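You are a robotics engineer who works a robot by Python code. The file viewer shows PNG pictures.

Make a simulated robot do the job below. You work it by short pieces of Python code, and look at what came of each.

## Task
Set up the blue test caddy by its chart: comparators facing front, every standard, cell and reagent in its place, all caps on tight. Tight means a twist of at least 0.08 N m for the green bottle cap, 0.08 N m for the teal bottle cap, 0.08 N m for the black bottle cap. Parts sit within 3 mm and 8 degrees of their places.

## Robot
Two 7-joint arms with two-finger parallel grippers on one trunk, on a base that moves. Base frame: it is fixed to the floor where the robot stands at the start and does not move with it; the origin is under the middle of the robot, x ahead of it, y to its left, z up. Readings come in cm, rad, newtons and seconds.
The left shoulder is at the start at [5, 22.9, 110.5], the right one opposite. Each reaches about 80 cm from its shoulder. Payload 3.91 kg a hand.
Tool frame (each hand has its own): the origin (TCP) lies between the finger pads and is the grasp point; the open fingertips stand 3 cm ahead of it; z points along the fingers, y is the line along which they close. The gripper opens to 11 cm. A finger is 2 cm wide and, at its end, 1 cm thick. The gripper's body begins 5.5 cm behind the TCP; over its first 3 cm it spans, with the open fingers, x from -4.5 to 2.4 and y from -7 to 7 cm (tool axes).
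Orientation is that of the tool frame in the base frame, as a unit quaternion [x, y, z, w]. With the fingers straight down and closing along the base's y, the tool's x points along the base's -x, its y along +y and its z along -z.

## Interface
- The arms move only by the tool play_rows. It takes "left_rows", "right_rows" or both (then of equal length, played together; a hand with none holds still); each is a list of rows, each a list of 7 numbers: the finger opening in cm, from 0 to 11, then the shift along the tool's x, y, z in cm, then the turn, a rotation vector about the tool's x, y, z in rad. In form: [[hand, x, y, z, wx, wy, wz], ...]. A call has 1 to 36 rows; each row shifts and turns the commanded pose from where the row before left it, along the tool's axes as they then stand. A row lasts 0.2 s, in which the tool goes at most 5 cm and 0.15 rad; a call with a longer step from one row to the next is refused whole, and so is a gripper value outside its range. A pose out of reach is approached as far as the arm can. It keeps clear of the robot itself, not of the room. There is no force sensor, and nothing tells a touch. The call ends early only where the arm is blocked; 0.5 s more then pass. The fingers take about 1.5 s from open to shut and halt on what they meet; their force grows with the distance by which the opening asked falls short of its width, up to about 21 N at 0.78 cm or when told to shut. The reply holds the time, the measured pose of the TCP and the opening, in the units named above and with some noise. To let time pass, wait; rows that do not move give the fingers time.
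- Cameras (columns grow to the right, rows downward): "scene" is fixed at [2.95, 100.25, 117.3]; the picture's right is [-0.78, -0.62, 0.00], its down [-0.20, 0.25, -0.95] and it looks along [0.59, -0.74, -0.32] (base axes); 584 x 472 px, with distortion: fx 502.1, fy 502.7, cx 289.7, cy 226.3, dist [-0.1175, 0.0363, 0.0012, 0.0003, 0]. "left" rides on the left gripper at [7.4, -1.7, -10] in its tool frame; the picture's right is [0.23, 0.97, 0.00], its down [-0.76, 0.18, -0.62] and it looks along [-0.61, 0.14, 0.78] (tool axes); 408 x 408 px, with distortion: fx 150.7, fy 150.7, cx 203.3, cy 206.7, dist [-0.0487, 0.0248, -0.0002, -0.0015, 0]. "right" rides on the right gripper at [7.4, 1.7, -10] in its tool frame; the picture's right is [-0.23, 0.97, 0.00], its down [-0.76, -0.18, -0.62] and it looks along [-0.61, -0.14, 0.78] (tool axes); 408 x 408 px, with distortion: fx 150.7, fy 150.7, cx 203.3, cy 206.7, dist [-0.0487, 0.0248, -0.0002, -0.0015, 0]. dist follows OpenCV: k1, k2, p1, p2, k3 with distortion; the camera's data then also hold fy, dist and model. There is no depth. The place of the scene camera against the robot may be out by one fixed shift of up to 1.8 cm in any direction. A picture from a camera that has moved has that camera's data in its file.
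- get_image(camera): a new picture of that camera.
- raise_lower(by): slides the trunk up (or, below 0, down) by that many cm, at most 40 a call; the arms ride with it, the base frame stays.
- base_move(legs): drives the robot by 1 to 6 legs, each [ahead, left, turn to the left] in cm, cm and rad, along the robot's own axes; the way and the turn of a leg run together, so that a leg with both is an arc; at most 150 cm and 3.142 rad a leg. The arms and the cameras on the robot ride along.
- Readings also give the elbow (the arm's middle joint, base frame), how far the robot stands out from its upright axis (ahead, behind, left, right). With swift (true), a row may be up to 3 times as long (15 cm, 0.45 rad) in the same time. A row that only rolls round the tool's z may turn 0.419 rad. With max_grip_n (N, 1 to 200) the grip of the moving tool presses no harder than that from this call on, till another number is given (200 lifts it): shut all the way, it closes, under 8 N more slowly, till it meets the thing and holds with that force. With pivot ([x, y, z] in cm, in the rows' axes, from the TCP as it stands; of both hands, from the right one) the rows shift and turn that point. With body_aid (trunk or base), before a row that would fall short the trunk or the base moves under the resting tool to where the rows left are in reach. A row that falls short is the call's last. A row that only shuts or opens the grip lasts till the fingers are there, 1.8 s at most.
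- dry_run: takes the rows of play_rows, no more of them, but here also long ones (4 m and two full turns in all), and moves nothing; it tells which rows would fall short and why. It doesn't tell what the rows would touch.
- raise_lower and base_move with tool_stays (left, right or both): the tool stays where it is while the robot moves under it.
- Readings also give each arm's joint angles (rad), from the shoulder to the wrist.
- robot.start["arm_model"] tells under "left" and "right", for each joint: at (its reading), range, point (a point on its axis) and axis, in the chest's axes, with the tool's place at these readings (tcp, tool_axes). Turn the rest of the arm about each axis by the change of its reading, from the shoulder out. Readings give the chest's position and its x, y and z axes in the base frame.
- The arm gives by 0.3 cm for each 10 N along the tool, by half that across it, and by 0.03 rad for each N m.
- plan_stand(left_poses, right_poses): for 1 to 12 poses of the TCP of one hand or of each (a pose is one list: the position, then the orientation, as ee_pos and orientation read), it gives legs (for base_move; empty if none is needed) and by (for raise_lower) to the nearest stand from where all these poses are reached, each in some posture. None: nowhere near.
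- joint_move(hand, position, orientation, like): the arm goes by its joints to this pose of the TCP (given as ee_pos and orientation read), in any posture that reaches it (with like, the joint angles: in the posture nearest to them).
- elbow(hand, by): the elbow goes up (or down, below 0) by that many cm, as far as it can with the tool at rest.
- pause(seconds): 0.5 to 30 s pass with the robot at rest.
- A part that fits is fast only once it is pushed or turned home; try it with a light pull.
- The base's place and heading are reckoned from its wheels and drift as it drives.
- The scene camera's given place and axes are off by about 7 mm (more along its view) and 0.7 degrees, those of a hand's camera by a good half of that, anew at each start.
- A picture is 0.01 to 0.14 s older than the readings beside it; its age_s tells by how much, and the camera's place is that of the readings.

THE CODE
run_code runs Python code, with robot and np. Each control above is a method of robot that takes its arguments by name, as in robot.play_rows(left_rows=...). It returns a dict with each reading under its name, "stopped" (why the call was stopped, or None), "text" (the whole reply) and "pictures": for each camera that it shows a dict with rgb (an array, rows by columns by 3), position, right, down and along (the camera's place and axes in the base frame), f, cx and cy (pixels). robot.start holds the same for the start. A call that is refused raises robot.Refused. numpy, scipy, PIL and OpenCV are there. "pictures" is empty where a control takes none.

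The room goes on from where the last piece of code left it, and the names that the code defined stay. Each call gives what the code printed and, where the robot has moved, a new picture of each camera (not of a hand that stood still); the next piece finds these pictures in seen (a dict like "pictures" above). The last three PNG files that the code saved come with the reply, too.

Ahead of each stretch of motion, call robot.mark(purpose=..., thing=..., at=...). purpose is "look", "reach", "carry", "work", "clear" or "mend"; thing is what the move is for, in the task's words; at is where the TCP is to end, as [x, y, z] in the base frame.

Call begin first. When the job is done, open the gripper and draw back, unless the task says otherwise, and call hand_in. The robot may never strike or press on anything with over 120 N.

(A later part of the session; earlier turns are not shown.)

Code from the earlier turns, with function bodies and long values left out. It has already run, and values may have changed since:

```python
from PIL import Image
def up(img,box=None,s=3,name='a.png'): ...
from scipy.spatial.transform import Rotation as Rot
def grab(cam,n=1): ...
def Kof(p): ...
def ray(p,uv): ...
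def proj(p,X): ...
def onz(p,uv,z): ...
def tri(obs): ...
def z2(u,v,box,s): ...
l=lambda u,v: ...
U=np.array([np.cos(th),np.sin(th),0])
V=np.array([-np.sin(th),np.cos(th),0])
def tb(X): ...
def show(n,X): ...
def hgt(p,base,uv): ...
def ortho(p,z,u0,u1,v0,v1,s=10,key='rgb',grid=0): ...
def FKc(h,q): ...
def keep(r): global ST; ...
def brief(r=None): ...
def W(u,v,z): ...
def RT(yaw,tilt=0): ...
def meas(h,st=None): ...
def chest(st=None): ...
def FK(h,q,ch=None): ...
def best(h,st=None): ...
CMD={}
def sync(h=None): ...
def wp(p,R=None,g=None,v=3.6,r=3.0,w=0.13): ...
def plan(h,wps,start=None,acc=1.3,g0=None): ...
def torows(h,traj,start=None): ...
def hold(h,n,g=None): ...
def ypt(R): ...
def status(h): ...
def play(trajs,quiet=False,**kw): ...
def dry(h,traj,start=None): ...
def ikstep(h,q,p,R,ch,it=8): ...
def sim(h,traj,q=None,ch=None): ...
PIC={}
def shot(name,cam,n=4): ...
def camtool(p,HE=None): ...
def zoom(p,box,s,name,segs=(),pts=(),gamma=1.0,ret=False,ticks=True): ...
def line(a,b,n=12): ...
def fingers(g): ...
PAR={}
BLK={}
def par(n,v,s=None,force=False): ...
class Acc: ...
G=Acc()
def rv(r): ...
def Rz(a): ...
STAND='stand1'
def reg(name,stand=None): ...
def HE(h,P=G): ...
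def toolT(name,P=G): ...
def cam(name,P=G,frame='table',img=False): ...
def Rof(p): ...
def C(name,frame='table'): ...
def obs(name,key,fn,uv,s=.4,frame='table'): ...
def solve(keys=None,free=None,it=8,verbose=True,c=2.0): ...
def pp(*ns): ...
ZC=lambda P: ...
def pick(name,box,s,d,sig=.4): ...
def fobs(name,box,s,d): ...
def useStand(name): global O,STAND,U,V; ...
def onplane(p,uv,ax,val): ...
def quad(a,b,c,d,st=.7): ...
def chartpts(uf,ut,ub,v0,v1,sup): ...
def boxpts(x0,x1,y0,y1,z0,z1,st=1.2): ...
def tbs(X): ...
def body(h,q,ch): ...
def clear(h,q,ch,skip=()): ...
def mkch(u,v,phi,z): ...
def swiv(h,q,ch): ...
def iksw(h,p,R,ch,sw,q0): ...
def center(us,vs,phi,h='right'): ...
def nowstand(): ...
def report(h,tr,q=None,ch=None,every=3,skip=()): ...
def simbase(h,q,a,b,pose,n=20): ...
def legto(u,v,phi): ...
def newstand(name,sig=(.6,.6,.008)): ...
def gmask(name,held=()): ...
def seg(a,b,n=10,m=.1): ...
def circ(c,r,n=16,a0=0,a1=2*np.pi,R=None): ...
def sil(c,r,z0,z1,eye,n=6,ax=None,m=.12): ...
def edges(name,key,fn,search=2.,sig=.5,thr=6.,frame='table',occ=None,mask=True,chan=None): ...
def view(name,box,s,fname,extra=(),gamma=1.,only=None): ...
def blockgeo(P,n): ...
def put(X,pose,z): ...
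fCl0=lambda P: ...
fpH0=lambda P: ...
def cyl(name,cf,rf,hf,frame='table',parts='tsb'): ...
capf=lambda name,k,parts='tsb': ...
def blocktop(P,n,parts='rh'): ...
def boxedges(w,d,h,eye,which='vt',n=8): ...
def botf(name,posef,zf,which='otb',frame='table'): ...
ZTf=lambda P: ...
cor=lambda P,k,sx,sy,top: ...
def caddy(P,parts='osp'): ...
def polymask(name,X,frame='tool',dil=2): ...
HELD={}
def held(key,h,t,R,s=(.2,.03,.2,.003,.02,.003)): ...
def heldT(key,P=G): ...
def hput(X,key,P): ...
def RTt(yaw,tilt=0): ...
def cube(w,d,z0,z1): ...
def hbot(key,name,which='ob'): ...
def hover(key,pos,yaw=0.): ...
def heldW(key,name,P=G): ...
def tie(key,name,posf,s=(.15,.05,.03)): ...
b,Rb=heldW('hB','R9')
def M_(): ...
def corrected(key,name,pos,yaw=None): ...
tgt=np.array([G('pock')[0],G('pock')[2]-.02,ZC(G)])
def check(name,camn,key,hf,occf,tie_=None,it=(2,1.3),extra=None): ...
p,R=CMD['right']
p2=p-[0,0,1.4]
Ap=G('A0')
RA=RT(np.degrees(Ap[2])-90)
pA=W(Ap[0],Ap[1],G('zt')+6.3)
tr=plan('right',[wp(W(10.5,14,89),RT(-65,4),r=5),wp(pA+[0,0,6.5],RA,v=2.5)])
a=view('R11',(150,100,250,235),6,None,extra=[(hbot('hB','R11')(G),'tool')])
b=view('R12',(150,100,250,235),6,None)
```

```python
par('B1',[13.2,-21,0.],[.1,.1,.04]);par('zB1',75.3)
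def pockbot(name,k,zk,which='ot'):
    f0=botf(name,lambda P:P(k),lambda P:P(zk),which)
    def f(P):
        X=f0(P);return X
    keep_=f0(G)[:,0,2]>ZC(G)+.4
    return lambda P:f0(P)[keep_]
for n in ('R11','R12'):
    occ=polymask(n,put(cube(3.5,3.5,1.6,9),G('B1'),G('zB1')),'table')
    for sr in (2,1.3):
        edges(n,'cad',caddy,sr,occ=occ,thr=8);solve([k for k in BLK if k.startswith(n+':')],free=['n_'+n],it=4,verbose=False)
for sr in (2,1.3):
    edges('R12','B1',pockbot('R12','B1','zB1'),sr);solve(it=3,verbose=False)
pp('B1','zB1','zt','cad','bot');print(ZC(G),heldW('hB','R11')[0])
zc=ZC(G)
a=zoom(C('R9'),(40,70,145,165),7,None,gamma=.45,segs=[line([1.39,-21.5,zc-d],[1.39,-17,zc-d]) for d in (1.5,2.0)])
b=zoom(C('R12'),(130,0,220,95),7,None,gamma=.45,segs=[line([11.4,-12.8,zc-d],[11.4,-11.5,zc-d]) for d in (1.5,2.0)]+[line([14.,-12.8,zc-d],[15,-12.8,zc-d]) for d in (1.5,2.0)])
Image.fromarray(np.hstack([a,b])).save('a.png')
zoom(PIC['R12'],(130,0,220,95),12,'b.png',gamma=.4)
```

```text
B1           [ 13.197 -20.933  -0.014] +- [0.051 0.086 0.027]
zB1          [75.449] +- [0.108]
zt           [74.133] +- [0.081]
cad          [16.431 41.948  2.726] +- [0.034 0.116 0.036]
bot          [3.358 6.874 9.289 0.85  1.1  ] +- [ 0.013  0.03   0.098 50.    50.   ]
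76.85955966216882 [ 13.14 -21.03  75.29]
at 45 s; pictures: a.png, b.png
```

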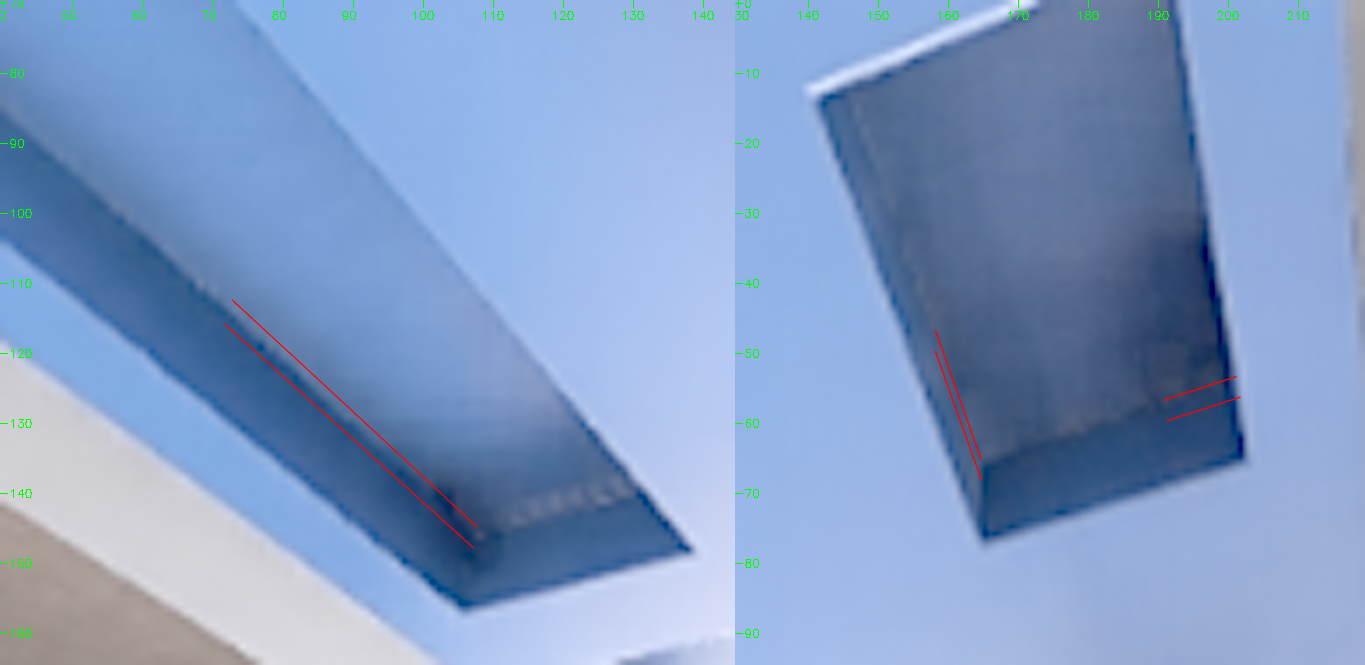

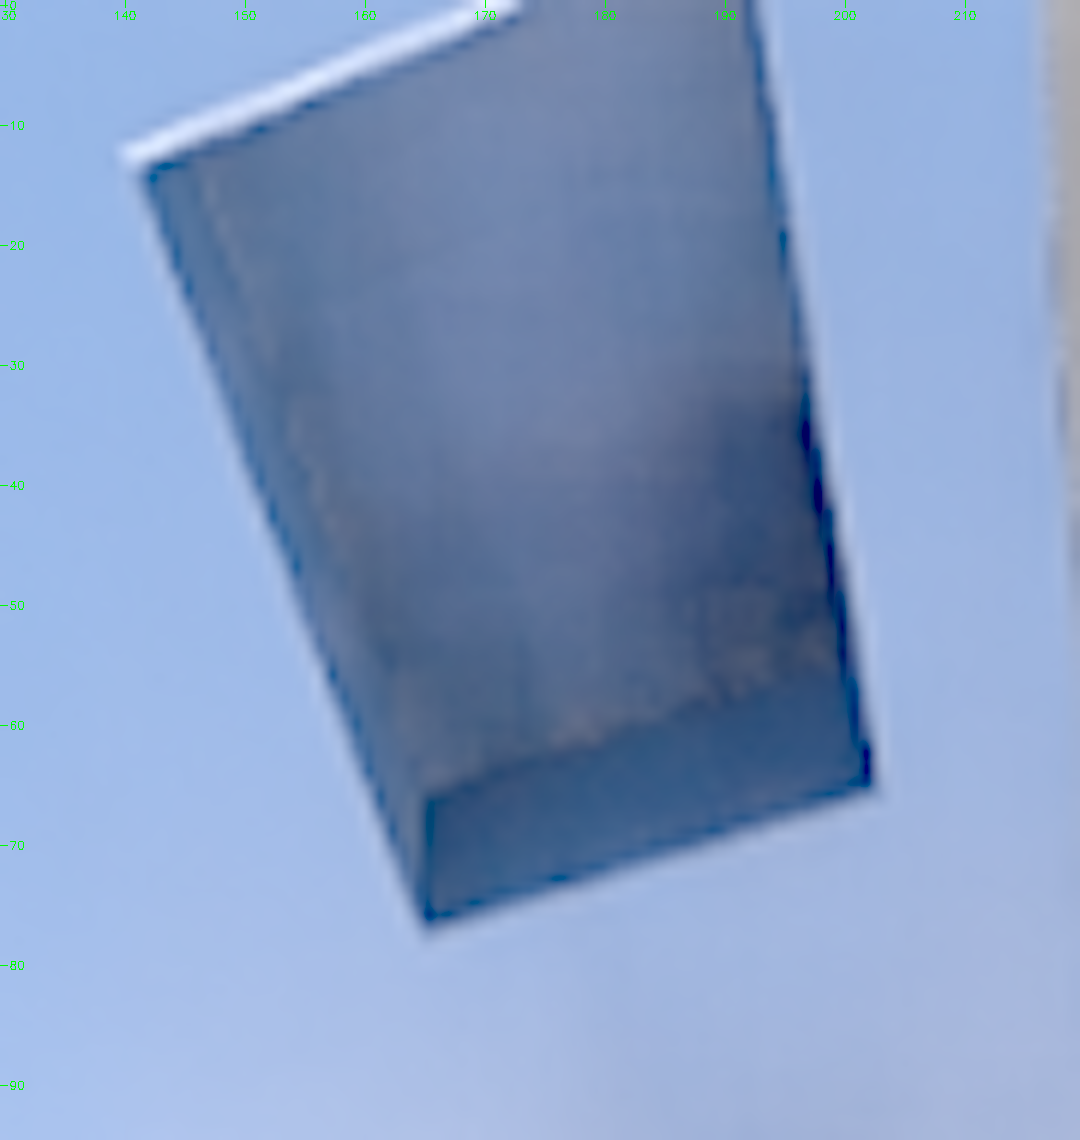

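```python
useStand('stand3')
Ap=G('A0');RA=RT(np.degrees(Ap[2])-90);pA=W(Ap[0],Ap[1],G('zt')+6.3)
tr=plan('right',[wp(W(10.5,12,89),RT(-65,4),r=5),wp(pA+[0,0,6.5],RA,v=2.5)])
play({'right':tr})
shot('R13','right');reg('R13')
view('R13',(0,0,408,260),3.5,'a.png',extra=[(botf('R13',lambda P:P('A0'),ZTf,'otbT')(G),'table'),(caddy(G),'table')])
view('R13',(150,110,260,220),10,'b.png',extra=[(botf('R13',lambda P:P('A0'),ZTf,'otbT')(G),'table')])
```

```text
right t=48.2 tcp [ 9.83 19.83 86.93] yaw/tilt/roll [-59.7   0.   -0.1] gap 5.45 | err [-0.14  0.04 -0.01] [-2.  1. -1.] | elbow [-15.  35. 114.] q [1.391, 2.499, -1.723, 2.457, 1.457, -1.295, 0.567] chest z 110.41
at 48 s; pictures: scene, right, a.png, b.png
```

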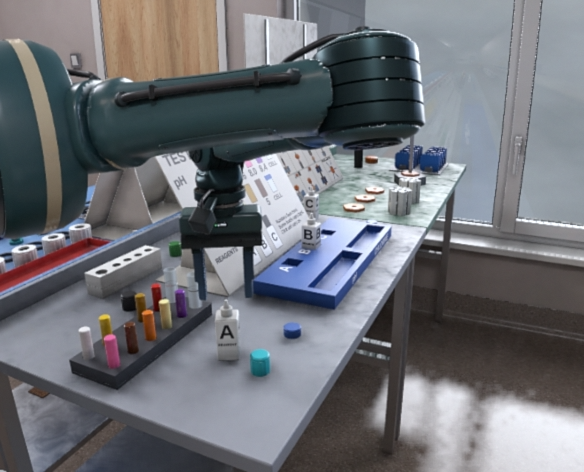

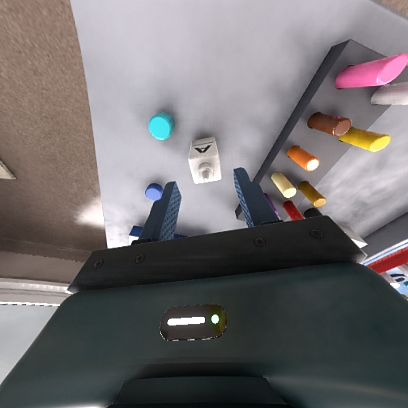

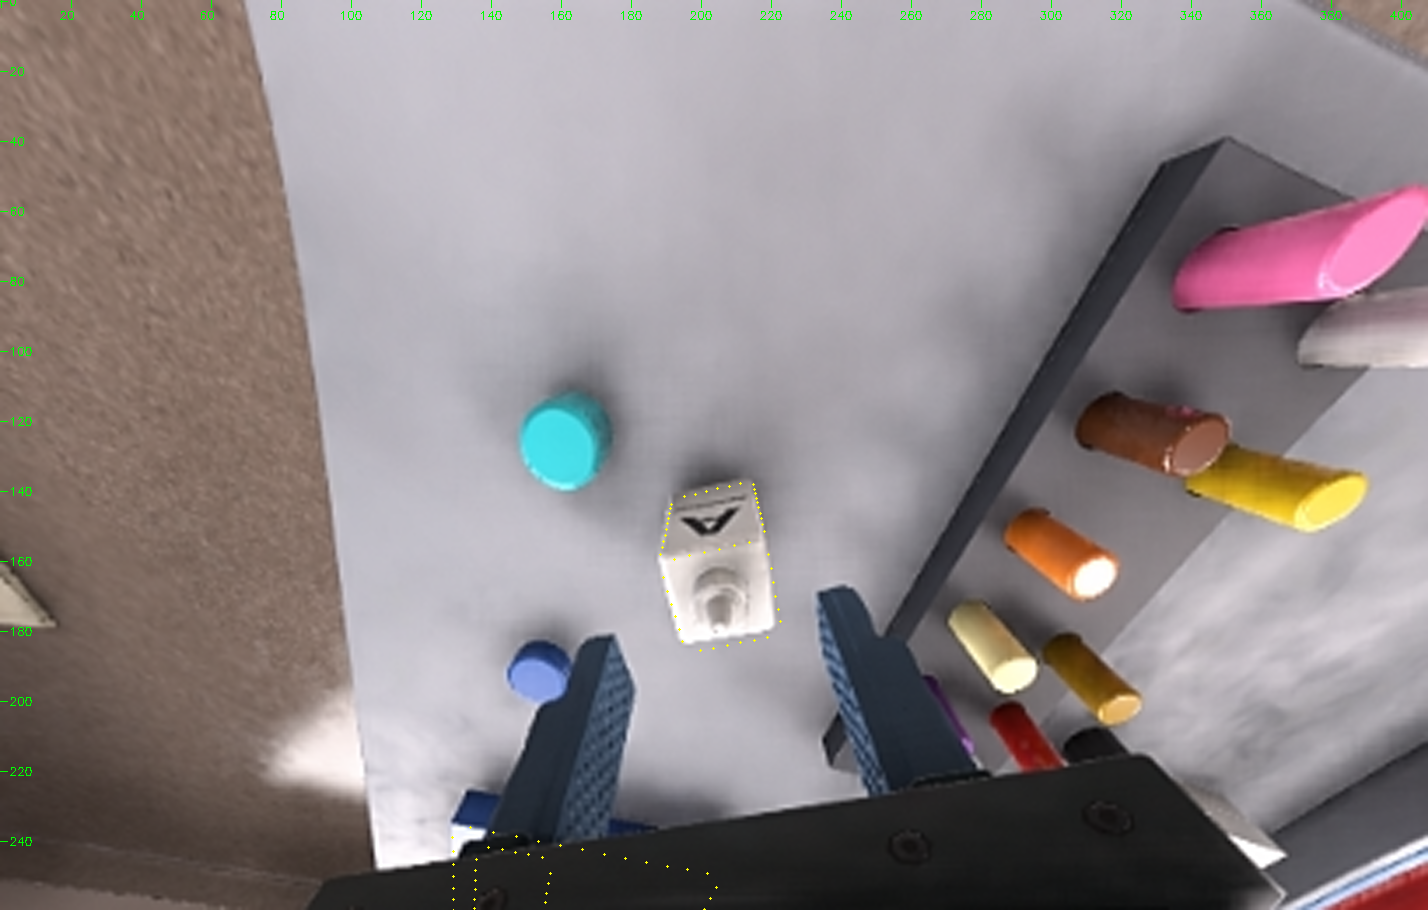

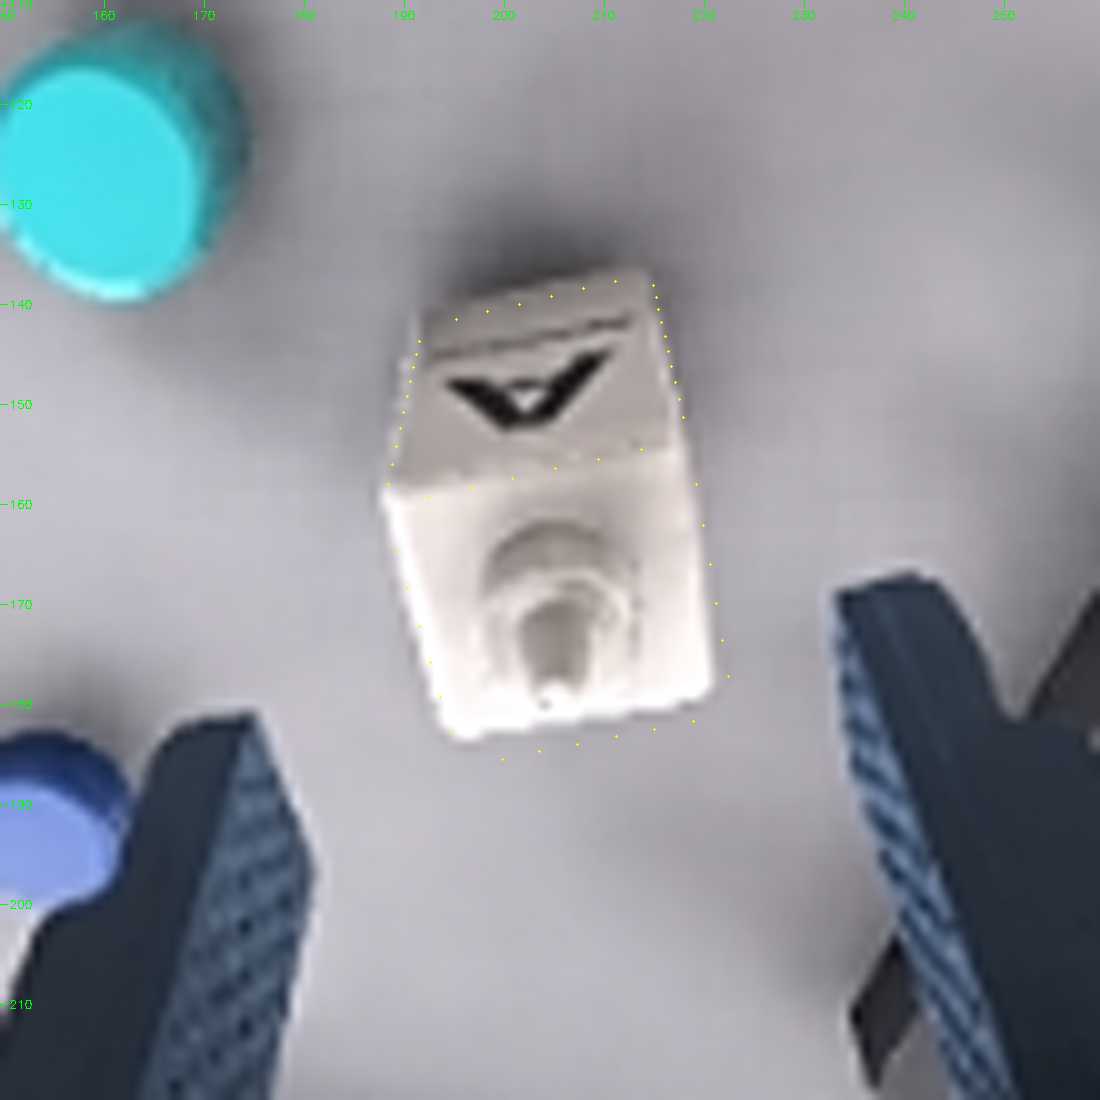

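```python
def rack(P,parts='t'):
    u0,u1,v0,v1,h=P('rack');z=P('zt')+h;o=[]
    if 't' in parts: o+=[seg([u0,v0,z],[u0,v1,z],24,.03),seg([u1,v0,z],[u1,v1,z],24,.03),seg([u0,v0,z],[u1,v0,z],10,.06),seg([u0,v1,z],[u1,v1,z],10,.06)]
    if 'F' in parts: o+=[seg([u0,v0,z-h],[u0,v1,z-h],24,.03)]
    if 'B' in parts: o+=[seg([u1,v0,z-h],[u1,v1,z-h],24,.03)]
    if 'L' in parts: o+=[seg([u0,v1,z-h],[u1,v1,z-h],10,.06)]
    return np.concatenate(o)
STD={'purple':(0,1),'pale':(0,2),'orange':(0,3),'brown':(0,4),'pink':(0,5),'red':(1,1),'amber':(1,2),'yellow':(1,4),'white':(1,5),'cellF':(0,0),'cellR':(1,0)}
def rackpos(k,P=G):
    u0,u1,v0,v1,h=P('rack');i,j=STD[k];return np.array([(u0+u1)/2+(i-.5)*5,(v0+v1)/2+(j-2.5)*4])
for k in STD: print(k,rackpos(k),G(k) if k in PAR else '')
par('teal0',G('teal')[:2]);par('black0',G('black')[:2]);par('blue10',G('blue1')[:2]);par('bcap',[1.35,1.1])
bcapf=lambda name,k,parts='tsb':cyl(name,lambda P:[*P(k),P('zt')],lambda P:P('bcap')[0],lambda P:P('bcap')[1],parts=parts)
def stdmask(name,ks=None):
    m=0
    for k in ks or STD:
        r,h=(1.05,8.1) if 'cell' in k else (.8,6.7);c=[*rackpos(k),G('zt')];X=np.r_[circ(c,r,10)[:,0]+[0,0,2.1],circ(c,r,10)[:,0]+[0,0,h]]
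        cc=(X-cam(name)['position'])@cam(name)['R']
        if (np.hypot(cc[:,0],cc[:,1])<2.2*cc[:,2]).all(): m=m|polymask(name,X,'table',2)
    return m if np.ndim(m) else None
pick('R13',(0,0),3.5,dict(orange=(1094,577),pale=(1014,673),amber=(1120,706),rFLt=(1228,138),rFLb=(1161,164),cFLb=(466,790)),.5)
for it,sr in enumerate((2.5,1.5)):
    edges('R13','A0',botf('R13',lambda P:P('A0'),ZTf,'otbT'),sr,thr=6,sig=.9)
    edges('R13','rack',lambda P:rack(P,'tF'),sr,occ=stdmask('R13'))
    edges('R2','rack',lambda P:rack(P,'tB'),sr,occ=stdmask('R2'),thr=4)
    edges('S1','rack',lambda P:rack(P,'tFL'),sr*.7,occ=stdmask('S1'),thr=5)
    for n in ('R13','S1'): edges(n,'teal0',capf(n,'teal0','sb'),sr,sig=.6)
    edges('R2','black0',capf('R2','black0','sbt'),sr*.7,sig=.6)
    for n in ('R13','S1','R2'): edges(n,'blue10',bcapf(n,'blue10','tsb' if n!='R13' else 'tb'),sr*.7,sig=.6)
    solve(it=4,verbose=it==1)
pp('he_right','stand3','n_R13','zt','rack','cad','bot','A0','cap','teal0','bcap','blue10','black0');useStand('stand3')
view('R13',(130,20,408,240),5,'a.png')
```

```text
purple [21.33 16.1 ] [21.28 16.08 80.75]
pale [21.33 20.1 ] [21.38 20.07 80.84]
orange [21.33 24.1 ] [21.42 24.08 80.85]
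brown [21.33 28.1 ] 
pink [21.33 32.1 ] 
red [26.33 16.1 ] [26.28 16.03 80.84]
amber [26.33 20.1 ] [26.33 20.06 80.84]
yellow [26.33 28.1 ] 
white [26.33 32.1 ] 
cellF [21.33 12.1 ] [21.21 12.05 82.21]
cellR [26.33 12.1 ] [26.24 12.05 82.22]
rms 0.69 worst [('L0:cFRt', 2.3), ('S0:cFLb', 2.0), ('R2:cBLb', 1.8), ('S0:sB0', 1.8), ('R13:rFLt', 1.8), ('R1:rBLt', 1.5), ('R13:cFLb', 1.4), ('S0:cBLb', 1.4)]
he_right     [-0.105 -0.254 -0.006 -0.002  0.002 -0.003] +- [0.04  0.019 0.075 0.001 0.001 0.001]
stand3       [46.988 32.061  0.243] +- [0.037 0.066 0.001]
n_R13        [ 0.032 -0.008  0.03  -0.    -0.001  0.002] +- [0.041 0.044 0.037 0.001 0.001 0.001]
zt           [74.071] +- [0.078]
rack         [19.274 28.232 10.151 34.109  2.289] +- [0.045 0.058 0.054 0.061 0.018]
cad          [16.426 41.91   2.833] +- [0.032 0.104 0.029]
bot          [3.358 6.926 9.38  0.85  1.1  ] +- [ 0.012  0.028  0.095 50.    50.   ]
A0           [ 9.915 19.758  0.514] +- [0.039 0.05  0.012]
cap          [1.379 2.721] +- [0.011 0.057]
teal0        [ 3.563 21.633] +- [0.04  0.053]
bcap         [1.398 1.36 ] +- [0.019 0.046]
blue10       [ 3.558 10.474] +- [0.035 0.044]
black0       [34.275 14.484] +- [0.067 0.062]
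at 48 s; pictures: a.png
```

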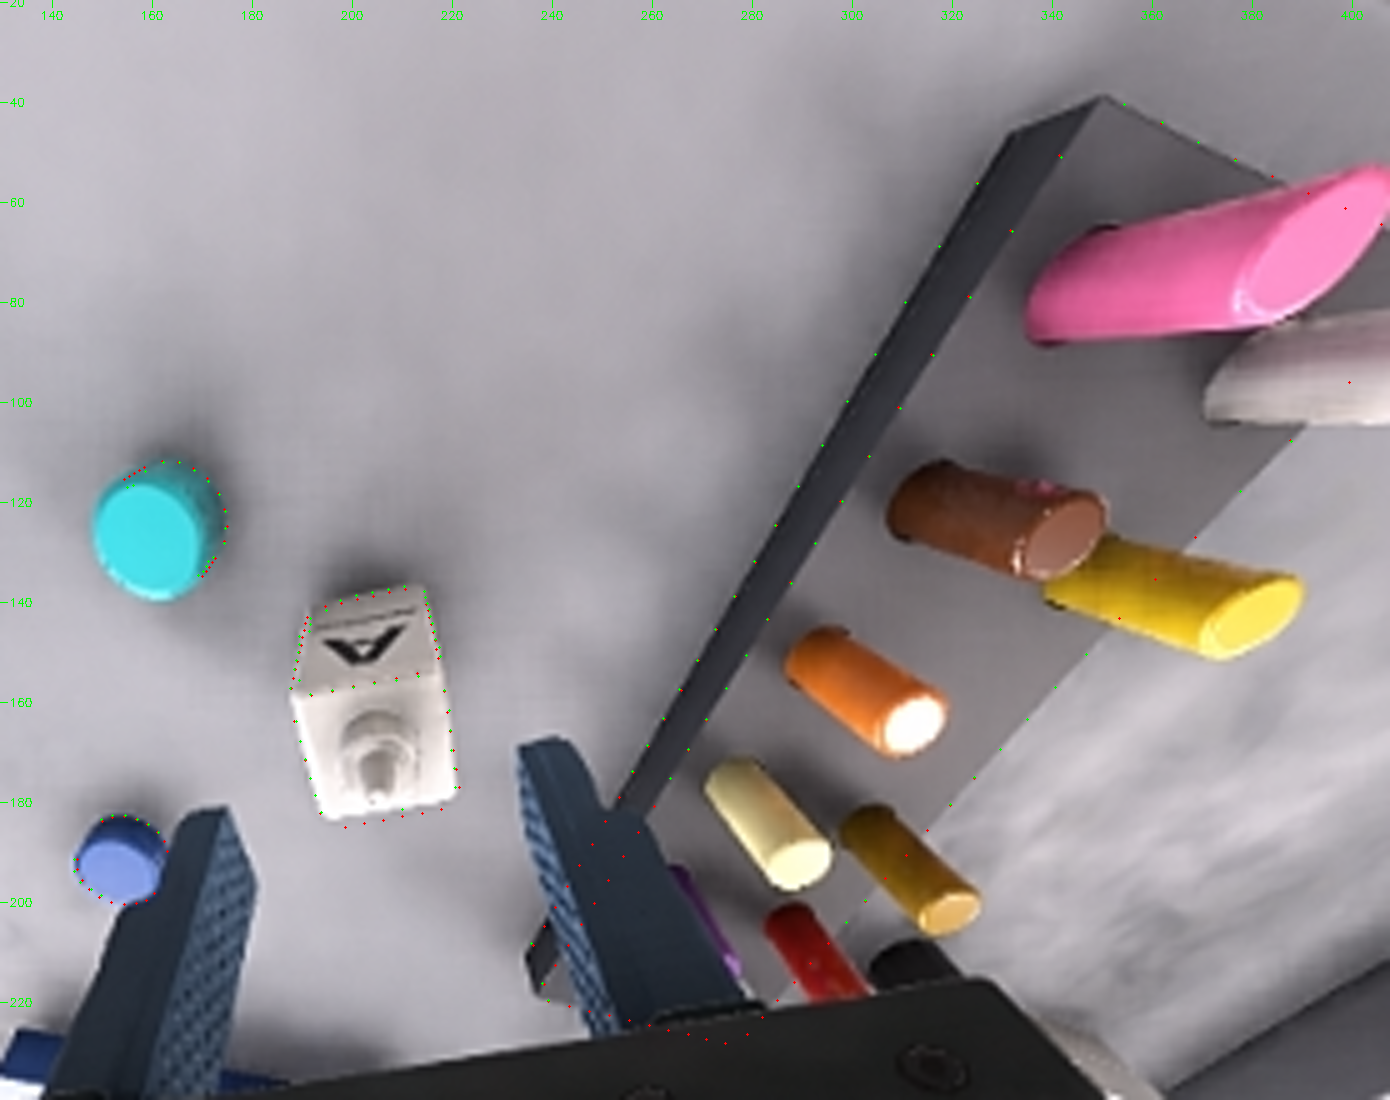

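```python
def aim(h,name,pos,R=None):
    "commanded position that takes the TCP to pos (table axes), given where picture 'name' put it"
    tt,Rt=toolT(name);return PIC[name]['cmd'][h][0]+M_()@(np.array(pos)-tt)
Ap=G('A0');RA=RT(np.degrees(Ap[2])-90);pA=aim('right','R13',[Ap[0],Ap[1],G('zt')+6.3])
tr=plan('right',[wp(pA,RA,v=2)]);tr+=[(pA,RA,5.45),(pA,RA,0.)]
tr=[(p,R,5.5 if g>0 else 0.) for p,R,g in tr]
play({'right':tr},max_grip_n=200)
shot('R14','right');reg('R14')
held('hA','right',[0,0,6.3],RTt(-90).T)
tie('hA','R14',lambda P:[*P('A0')[:2],P('zt')],(.08,.08,.03))
for sr in (2.,1.3):
    edges('R14','hA',hbot('hA','R14'),sr,frame='tool',thr=5,mask=False)
    edges('R14','rack',lambda P:rack(P,'tF'),sr,occ=stdmask('R14'))
    edges('R14','teal0',capf('R14','teal0','sb'),sr,sig=.6)
    solve(it=3,verbose=False)
pp('hA','n_R14','zt','cad');useStand('stand3')
robot.mark(purpose='carry',thing='reagent bottle A',at=list(W(13.2,-11,81.5)))
p,R=hover('hA',[G('pock')[0],G('pock')[1],ZC(G)+2.0])
tr=plan('right',[wp(pA+[0,0,5.5],v=2.5,r=3.5),wp(p+[0,0,2.0],R,r=2),wp(p,v=1.5)]);report('right',tr,every=30)
play({'right':tr})
def heldfit(name,key,hf,occ,extra=None,srs=(2.2,1.4)):
    for sr in srs:
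        edges(name,'cad',caddy,sr,occ=occ,thr=8)
        edges(name,key,hf(key,name),sr,frame='tool',thr=6,mask=False)
        if extra: extra(name,sr,occ)
        solve(it=3,verbose=False)
    useStand(STAND);b,Rb=heldW(key,name);print('held base',b,np.degrees(Rot.from_matrix(Rb).as_rotvec()),'pose fix',G('n_'+name)[:3],'ZC',ZC(G))
shot('R15','right');reg('R15')
heldfit('R15','hA',hbot,polymask('R15',hput(cube(3.5,3.5,0,7),'hA',G)))
pp('pock','hA','cad','zt')
view('R15',(90,40,300,240),6,'a.png')
```

```text
right t=50.3 tcp [ 9.89 19.77 80.33] yaw/tilt/roll [-60.3   0.1   0. ] gap 3.34 | err [-0.14  0.04 -0.02] [-1. -1.  5.] | elbow [-14.  31. 114.] q [1.363, 2.374, -1.984, 2.381, 1.251, -1.082, 0.668] chest z 110.45
hA           [ 0.089  0.026  6.292 -0.     0.003  0.001] +- [0.043 0.018 0.081 0.003 0.004 0.003]
n_R14        [ 0.038 -0.03   0.022 -0.001 -0.     0.001] +- [0.034 0.037 0.032 0.001 0.001 0.001]
zt           [74.058] +- [0.072]
cad          [16.438 41.939  2.839] +- [0.031 0.102 0.028]
  13 [ 13.2 -11.   85.2] [ 1.39  1.67 -1.65  1.07  1.72 -1.35  0.51] 0.0 (8.4, 'grip/chart') [  1.  16. 111.]
  min clearance (8.4, 'grip/chart') max err 0.0
right t=53.6 tcp [ 13.1  -11.1   85.13] yaw/tilt/roll [-89.7   0.4  -0.2] gap 3.34 | err [-0.05 -0.06 -0.06] [-5.  2.  4.] | elbow [  1.  16. 111.] q [1.328, 1.674, -1.602, 1.072, 1.719, -1.34, 0.508] chest z 110.29
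held base [ 13.13 -11.02  78.85] [-0.16  0.21  0.17] pose fix [0.03 0.01 0.01] ZC 76.89153276366801
pock         [ 13.177 -10.954 -20.975 -30.991   3.584] +- [0.023 0.027 0.043 0.066 0.012]
hA           [ 0.105  0.019  6.287 -0.     0.005  0.001] +- [0.04  0.016 0.075 0.003 0.004 0.003]
cad          [16.44  41.924  2.84 ] +- [0.027 0.096 0.028]
zt           [74.052] +- [0.067]
at 54 s; pictures: scene, right, a.png
```

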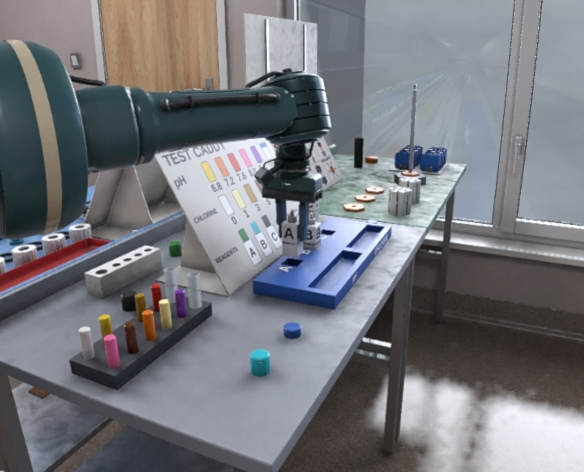

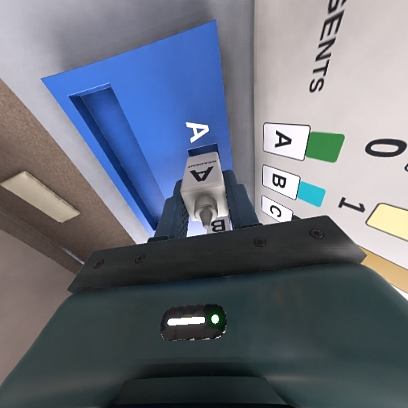

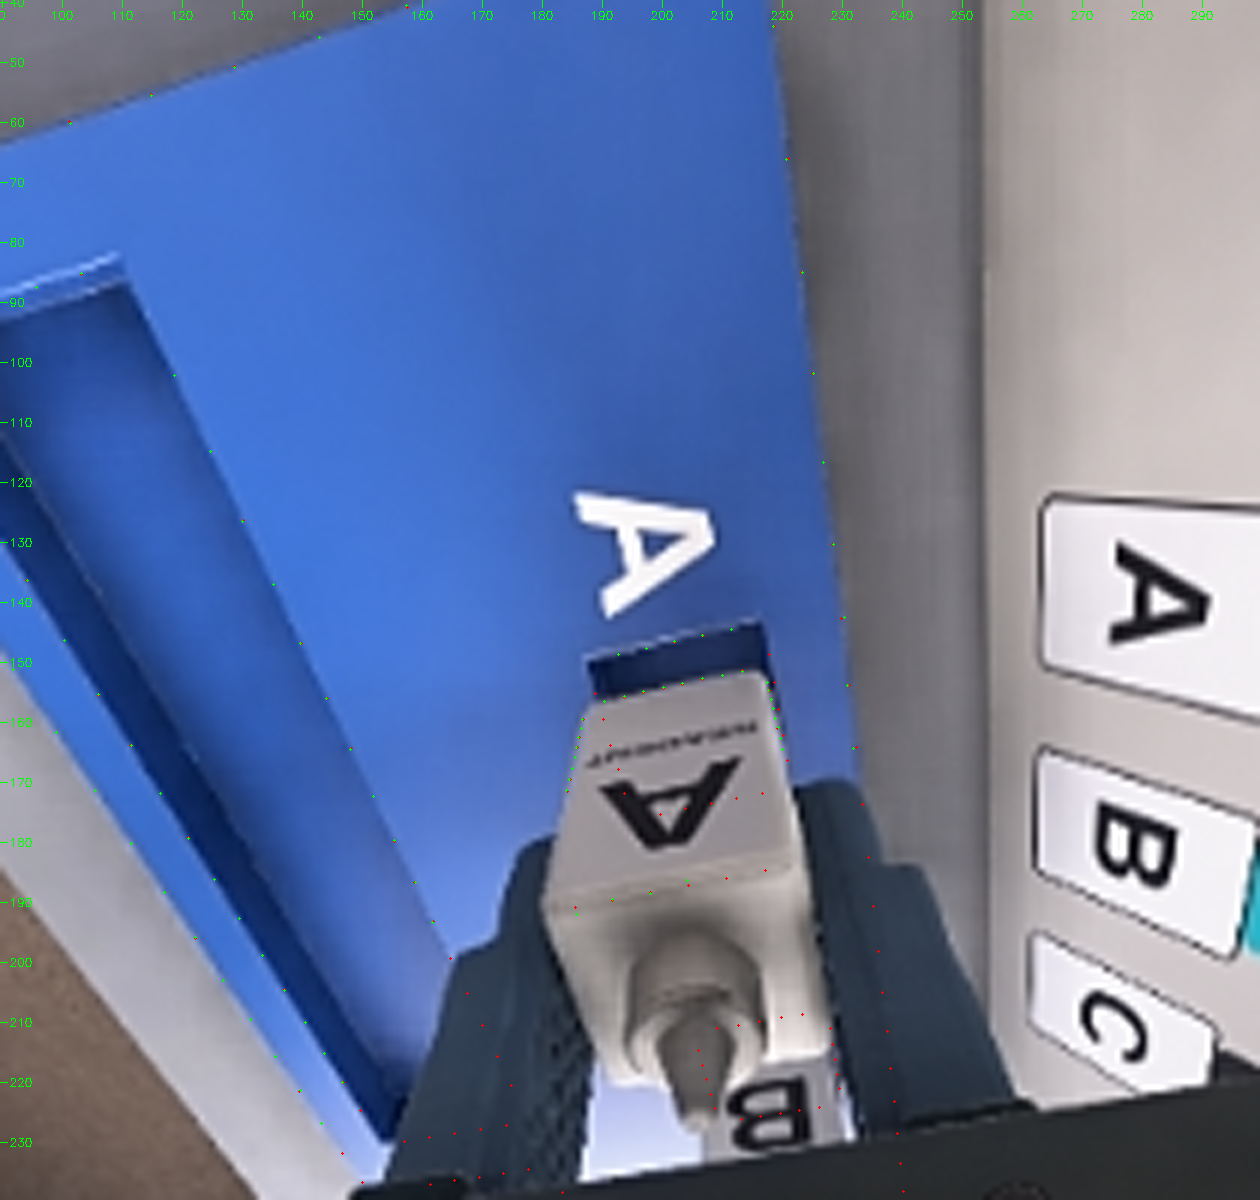

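```python
par('sdep',1.7)
for sr in (2,1.2):
    edges('R15','sfloor',lambda P:seg([P('slot')[0],-3,ZC(P)-P('sdep')],[P('slot')[0],-18,ZC(P)-P('sdep')],16),sr,thr=4)
    solve([k for k in BLK if k.endswith('sfloor')],free=['sdep'],verbose=False)
pp('sdep')
tgt=np.array([G('pock')[0],G('pock')[1],ZC(G)])
p,R=corrected('hA','R15',tgt+[0,0,.8],yaw=0.)
tr=plan('right',[wp(p,R,v=1.,r=.2),wp(p-[0,0,.8+2.4],v=.6)])
play({'right':tr})
check('R16','right','hA',hbot,lambda n:polymask(n,hput(cube(3.5,3.5,0,7),'hA',G)))
print('depth',ZC(G)-heldW('hA','R16')[0][2])
view('R16',(150,120,270,235),9,'a.png',extra=[(hbot('hA','R16')(G),'tool')])
```

```text
sdep         [1.746] +- [0.031]
right t=55.6 tcp [ 13.11 -10.99  81.52] yaw/tilt/roll [-89.9   0.    0.1] gap 3.34 | err [-0.07 -0.01  0.69] [-0.  1.  4.] | elbow [  2.  15. 110.] q [1.262, 1.63, -1.682, 1.021, 1.819, -1.227, 0.476] chest z 110.27
held base [ 13.15 -10.9   75.24] [ 0.23 -0.1   0.02] pose fix [ 0.01 -0.02  0.  ]
depth 1.6551373168556154
at 56 s; pictures: scene, right, a.png
```

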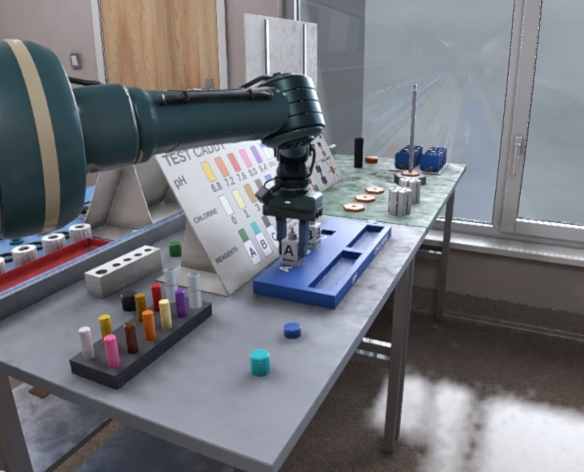

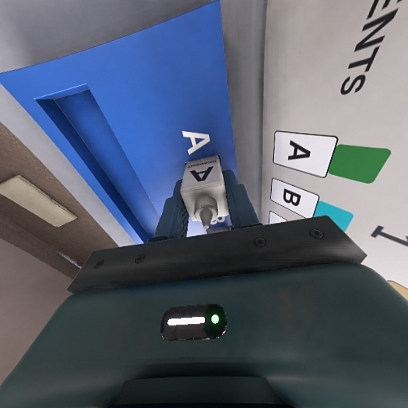

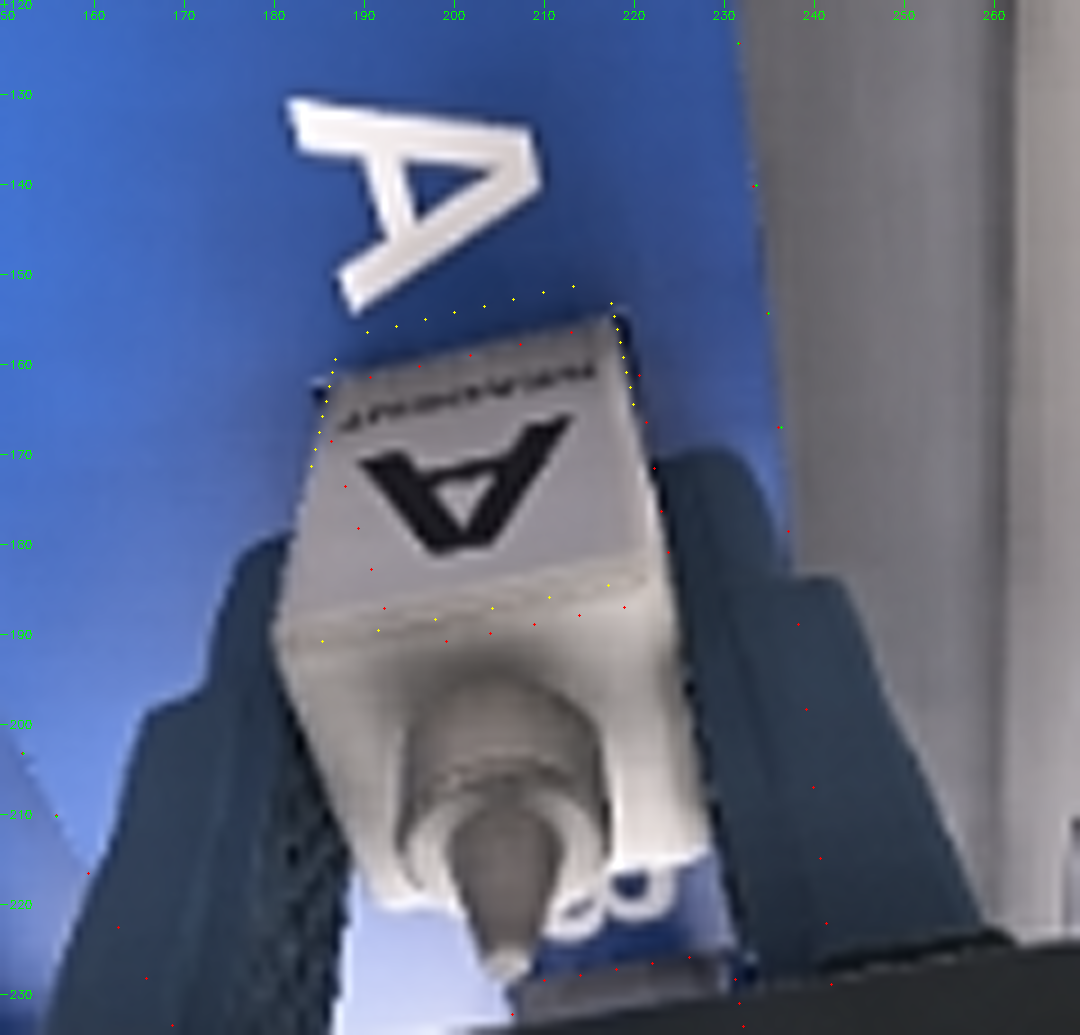

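```python
p0,R0_=CMD['right']
trU=plan('right',[wp(p0+[0,0,7],g=5.,r=3),wp(W(10,-10.5,106.5),RT(-90))])
q=report('right',trU,every=30)
gp=np.array([*G('green0'),G('zt')+3.5])
for us,vs in ((55,43.5),(59,43.5)):
  for yaw in (-90,-70):
    LS=center(us,vs,-25)+(110.3,);ch=mkch(*LS);p,R,_,_=FK('right',q,ch);print(us,yaw,tb(p))
    tr2=plan('right',[wp(W(46,-10.4,92),RT(yaw),r=4),wp(W(*(gp+[0,0,5])),r=2),wp(W(*gp))],start=(p,R))
    report('right',tr2,q,ch,every=4)
```

```text
9 [ 10.  -10.5 106.5] [ 1.57  1.6  -0.93  0.95  1.16 -2.01  0.37] 0.103 (21.5, 'grip/chart') [  2.  15. 112.]
  min clearance (6.5, 'grip/chart') max err 0.103
55 -90 [ 50.81 -11.65 106.47]
  3 [ 48.2 -11.   98.5] [ 1.45  1.77 -1.22  1.05  1.48 -1.74  0.4 ] 0.0 (4.7, 'grip/nb') [ 38.  17. 112.]
  7 [ 43.8 -10.4  85.8] [ 1.41  1.82 -1.7   1.01  1.76 -1.35  0.3 ] 0.0 (3.3, 'grip/chart') [ 37.  18. 111.]
  11 [ 42.7 -10.3  77.6] [ 1.41  1.7  -2.08  0.88  2.06 -1.08  0.18] 0.0 (1.7, 'fore/chart') [ 40.  17. 110.]
  min clearance (1.7, 'fore/chart') max err 0.0
55 -70 [ 50.81 -11.65 106.47]
  3 [ 48.2 -11.   98.5] [ 1.44  1.77 -1.22  1.05  1.48 -1.74  0.21] 0.0 (4.4, 'grip/nb') [ 38.  17. 112.]
  7 [ 43.8 -10.4  85.8] [ 1.4   1.82 -1.7   1.01  1.76 -1.35 -0.05] 0.0 (2.9, 'grip/chart') [ 37.  18. 111.]
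  11 [ 42.7 -10.3  77.6] [ 1.4   1.7  -2.08  0.88  2.06 -1.08 -0.17] 0.0 (1.7, 'fore/chart') [ 40.  17. 110.]
  min clearance (1.7, 'fore/chart') max err 0.0
59 -90 [ 54.81 -11.65 106.47]
  3 [ 50.2 -11.   98.8] [ 1.46  1.79 -1.22  1.02  1.47 -1.75  0.35] 0.0 (4.1, 'grip/nb') [ 42.  18. 112.]
  7 [ 44.  -10.4  86.3] [ 1.47  1.86 -1.73  0.95  1.74 -1.38  0.2 ] 0.0 (3.2, 'grip/chart') [ 40.  19. 111.]
  11 [ 42.7 -10.3  77.6] [ 1.57  1.73 -2.26  0.78  2.1  -1.11  0.06] 0.0 (2.8, 'fore/chart') [ 43.  17. 109.]
  min clearance (2.6, 'fore/chart') max err 0.0
59 -70 [ 54.81 -11.65 106.47]
  3 [ 50.2 -11.   98.8] [ 1.46  1.79 -1.22  1.02  1.47 -1.75  0.17] 0.0 (4.1, 'grip/nb') [ 42.  18. 112.]
  7 [ 44.  -10.4  86.3] [ 1.47  1.86 -1.73  0.95  1.75 -1.38 -0.15] 0.0 (2.8, 'grip/chart') [ 40.  19. 111.]
  11 [ 42.7 -10.3  77.6] [ 1.56  1.73 -2.25  0.78  2.1  -1.11 -0.29] 0.0 (2.8, 'fore/chart') [ 43.  17. 109.]
  min clearance (2.1, 'grip/nb') max err 0.0
at 56 s; pictures: none, as the robot has not moved
```

```python
robot.mark(purpose='clear',thing='reagent bottle A',at=list(W(5,12,89)))
p0,R0_=CMD['right'];p1=p0+[0,0,.65]
tr=[(p1,R0_,0.),(p1,R0_,5.)]+plan('right',[wp(p1+[0,0,7.5],g=5.,r=3),wp(W(5,12,89),RT(-90))],start=(p1,R0_))
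q=report('right',tr,every=30)
LS=center(59,43.5,-25)+(110.3,);ch=mkch(*LS);p,R,_,_=FK('right',q,ch);print(tb(p))
for us in (25,35,45,55): print(us,clear('right',q,mkch(*center(us,43.5,-25),110.3)))
tr2=plan('right',[wp(W(45.5,-5,86),r=5),wp(W(*(gp+[0,0,4.5])),r=0),wp(W(*gp))],start=(p,R))
report('right',tr2,q,ch,every=3)
play({'right':tr})
shot('R17','right');reg('R17');shot('S5','scene');reg('S5','stand0')
```

```text
13 [ 5. 12. 89.] [ 1.35  2.46 -1.62  2.14  1.62 -1.32  0.79] 0.0 (17.9, 'grip/chart') [-14.  34. 115.]
  min clearance (6.5, 'grip/chart') max err 0.0
[49.25 12.2  88.91]
25 (9.6, 'grip/chart')
35 (4.7, 'grip/chart')
45 (4.7, 'grip/chart')
55 (5.6, 'grip/chart')
  2 [48.   6.7 88. ] [ 1.36  2.34 -1.64  1.91  1.64 -1.32  0.68] 0.0 (6.0, 'grip/chart') [ 31.  30. 114.]
  5 [45.7 -3.6 86. ] [ 1.41  2.08 -1.7   1.4   1.7  -1.32  0.43] 0.0 (4.8, 'grip/chart') [ 35.  24. 112.]
  8 [ 42.7 -10.3  80.1] [ 1.53  1.79 -2.07  0.83  1.95 -1.19  0.1 ] 0.0 (2.6, 'fore/chart') [ 42.  18. 110.]
  10 [ 42.7 -10.3  77.6] [ 1.57  1.73 -2.26  0.78  2.1  -1.11  0.05] 0.0 (2.8, 'fore/chart') [ 43.  17. 109.]
  min clearance (2.6, 'fore/chart') max err 0.0
right t=59.1 tcp [ 4.9  11.9  88.98] yaw/tilt/roll [-90.    0.1   0.1] gap 4.97 | err [-0.1  -0.1  -0.02] [-1. -2.  0.] | elbow [-15.  34. 114.] q [1.405, 2.473, -1.634, 2.138, 1.592, -1.358, 0.791] chest z 110.49
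at 59 s; pictures: scene, right
```

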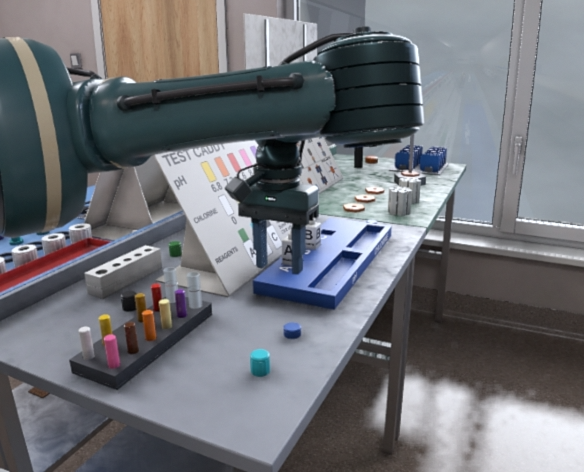

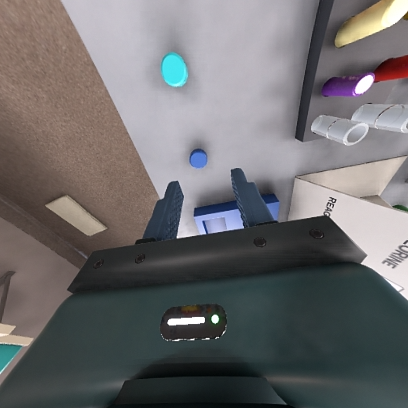

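```python
def drive(u,v,phi=None,name=None,**kw):
    lg=legto(u,v,nowstand()[2] if phi is None else phi)
    if phi is None: lg[2]=0.
    r=keep(robot.base_move(legs=[lg],**kw));print(r['stopped'],np.round(nowstand(),1));newstand(name);sync()
robot.mark(purpose='reach',thing='green bottle cap',at=list(W(*gp)))
drive(LS[0],LS[1],None,'stand4');status('right')
shot('R18','right');reg('R18')
occ=None
pick_=None
view('R18',(0,0,408,260),3.5,'a.png',extra=[(fCl0(G),'table'),(rack(G),'table'),(capf('R18','black0')(G),'table')])
```

```text
None [ 64.   66.3 -25.3 110.4]
right t=62.0 tcp [48.64 12.3  88.94] yaw/tilt/roll [-90.1  -0.1   0. ] gap 4.97 | err [0. 0. 0.] [0. 0. 0.] | elbow [ 29.  34. 114.] q [1.403, 2.473, -1.634, 2.138, 1.593, -1.36, 0.791] chest z 110.42
at 62 s; pictures: scene, right, left, a.png
```

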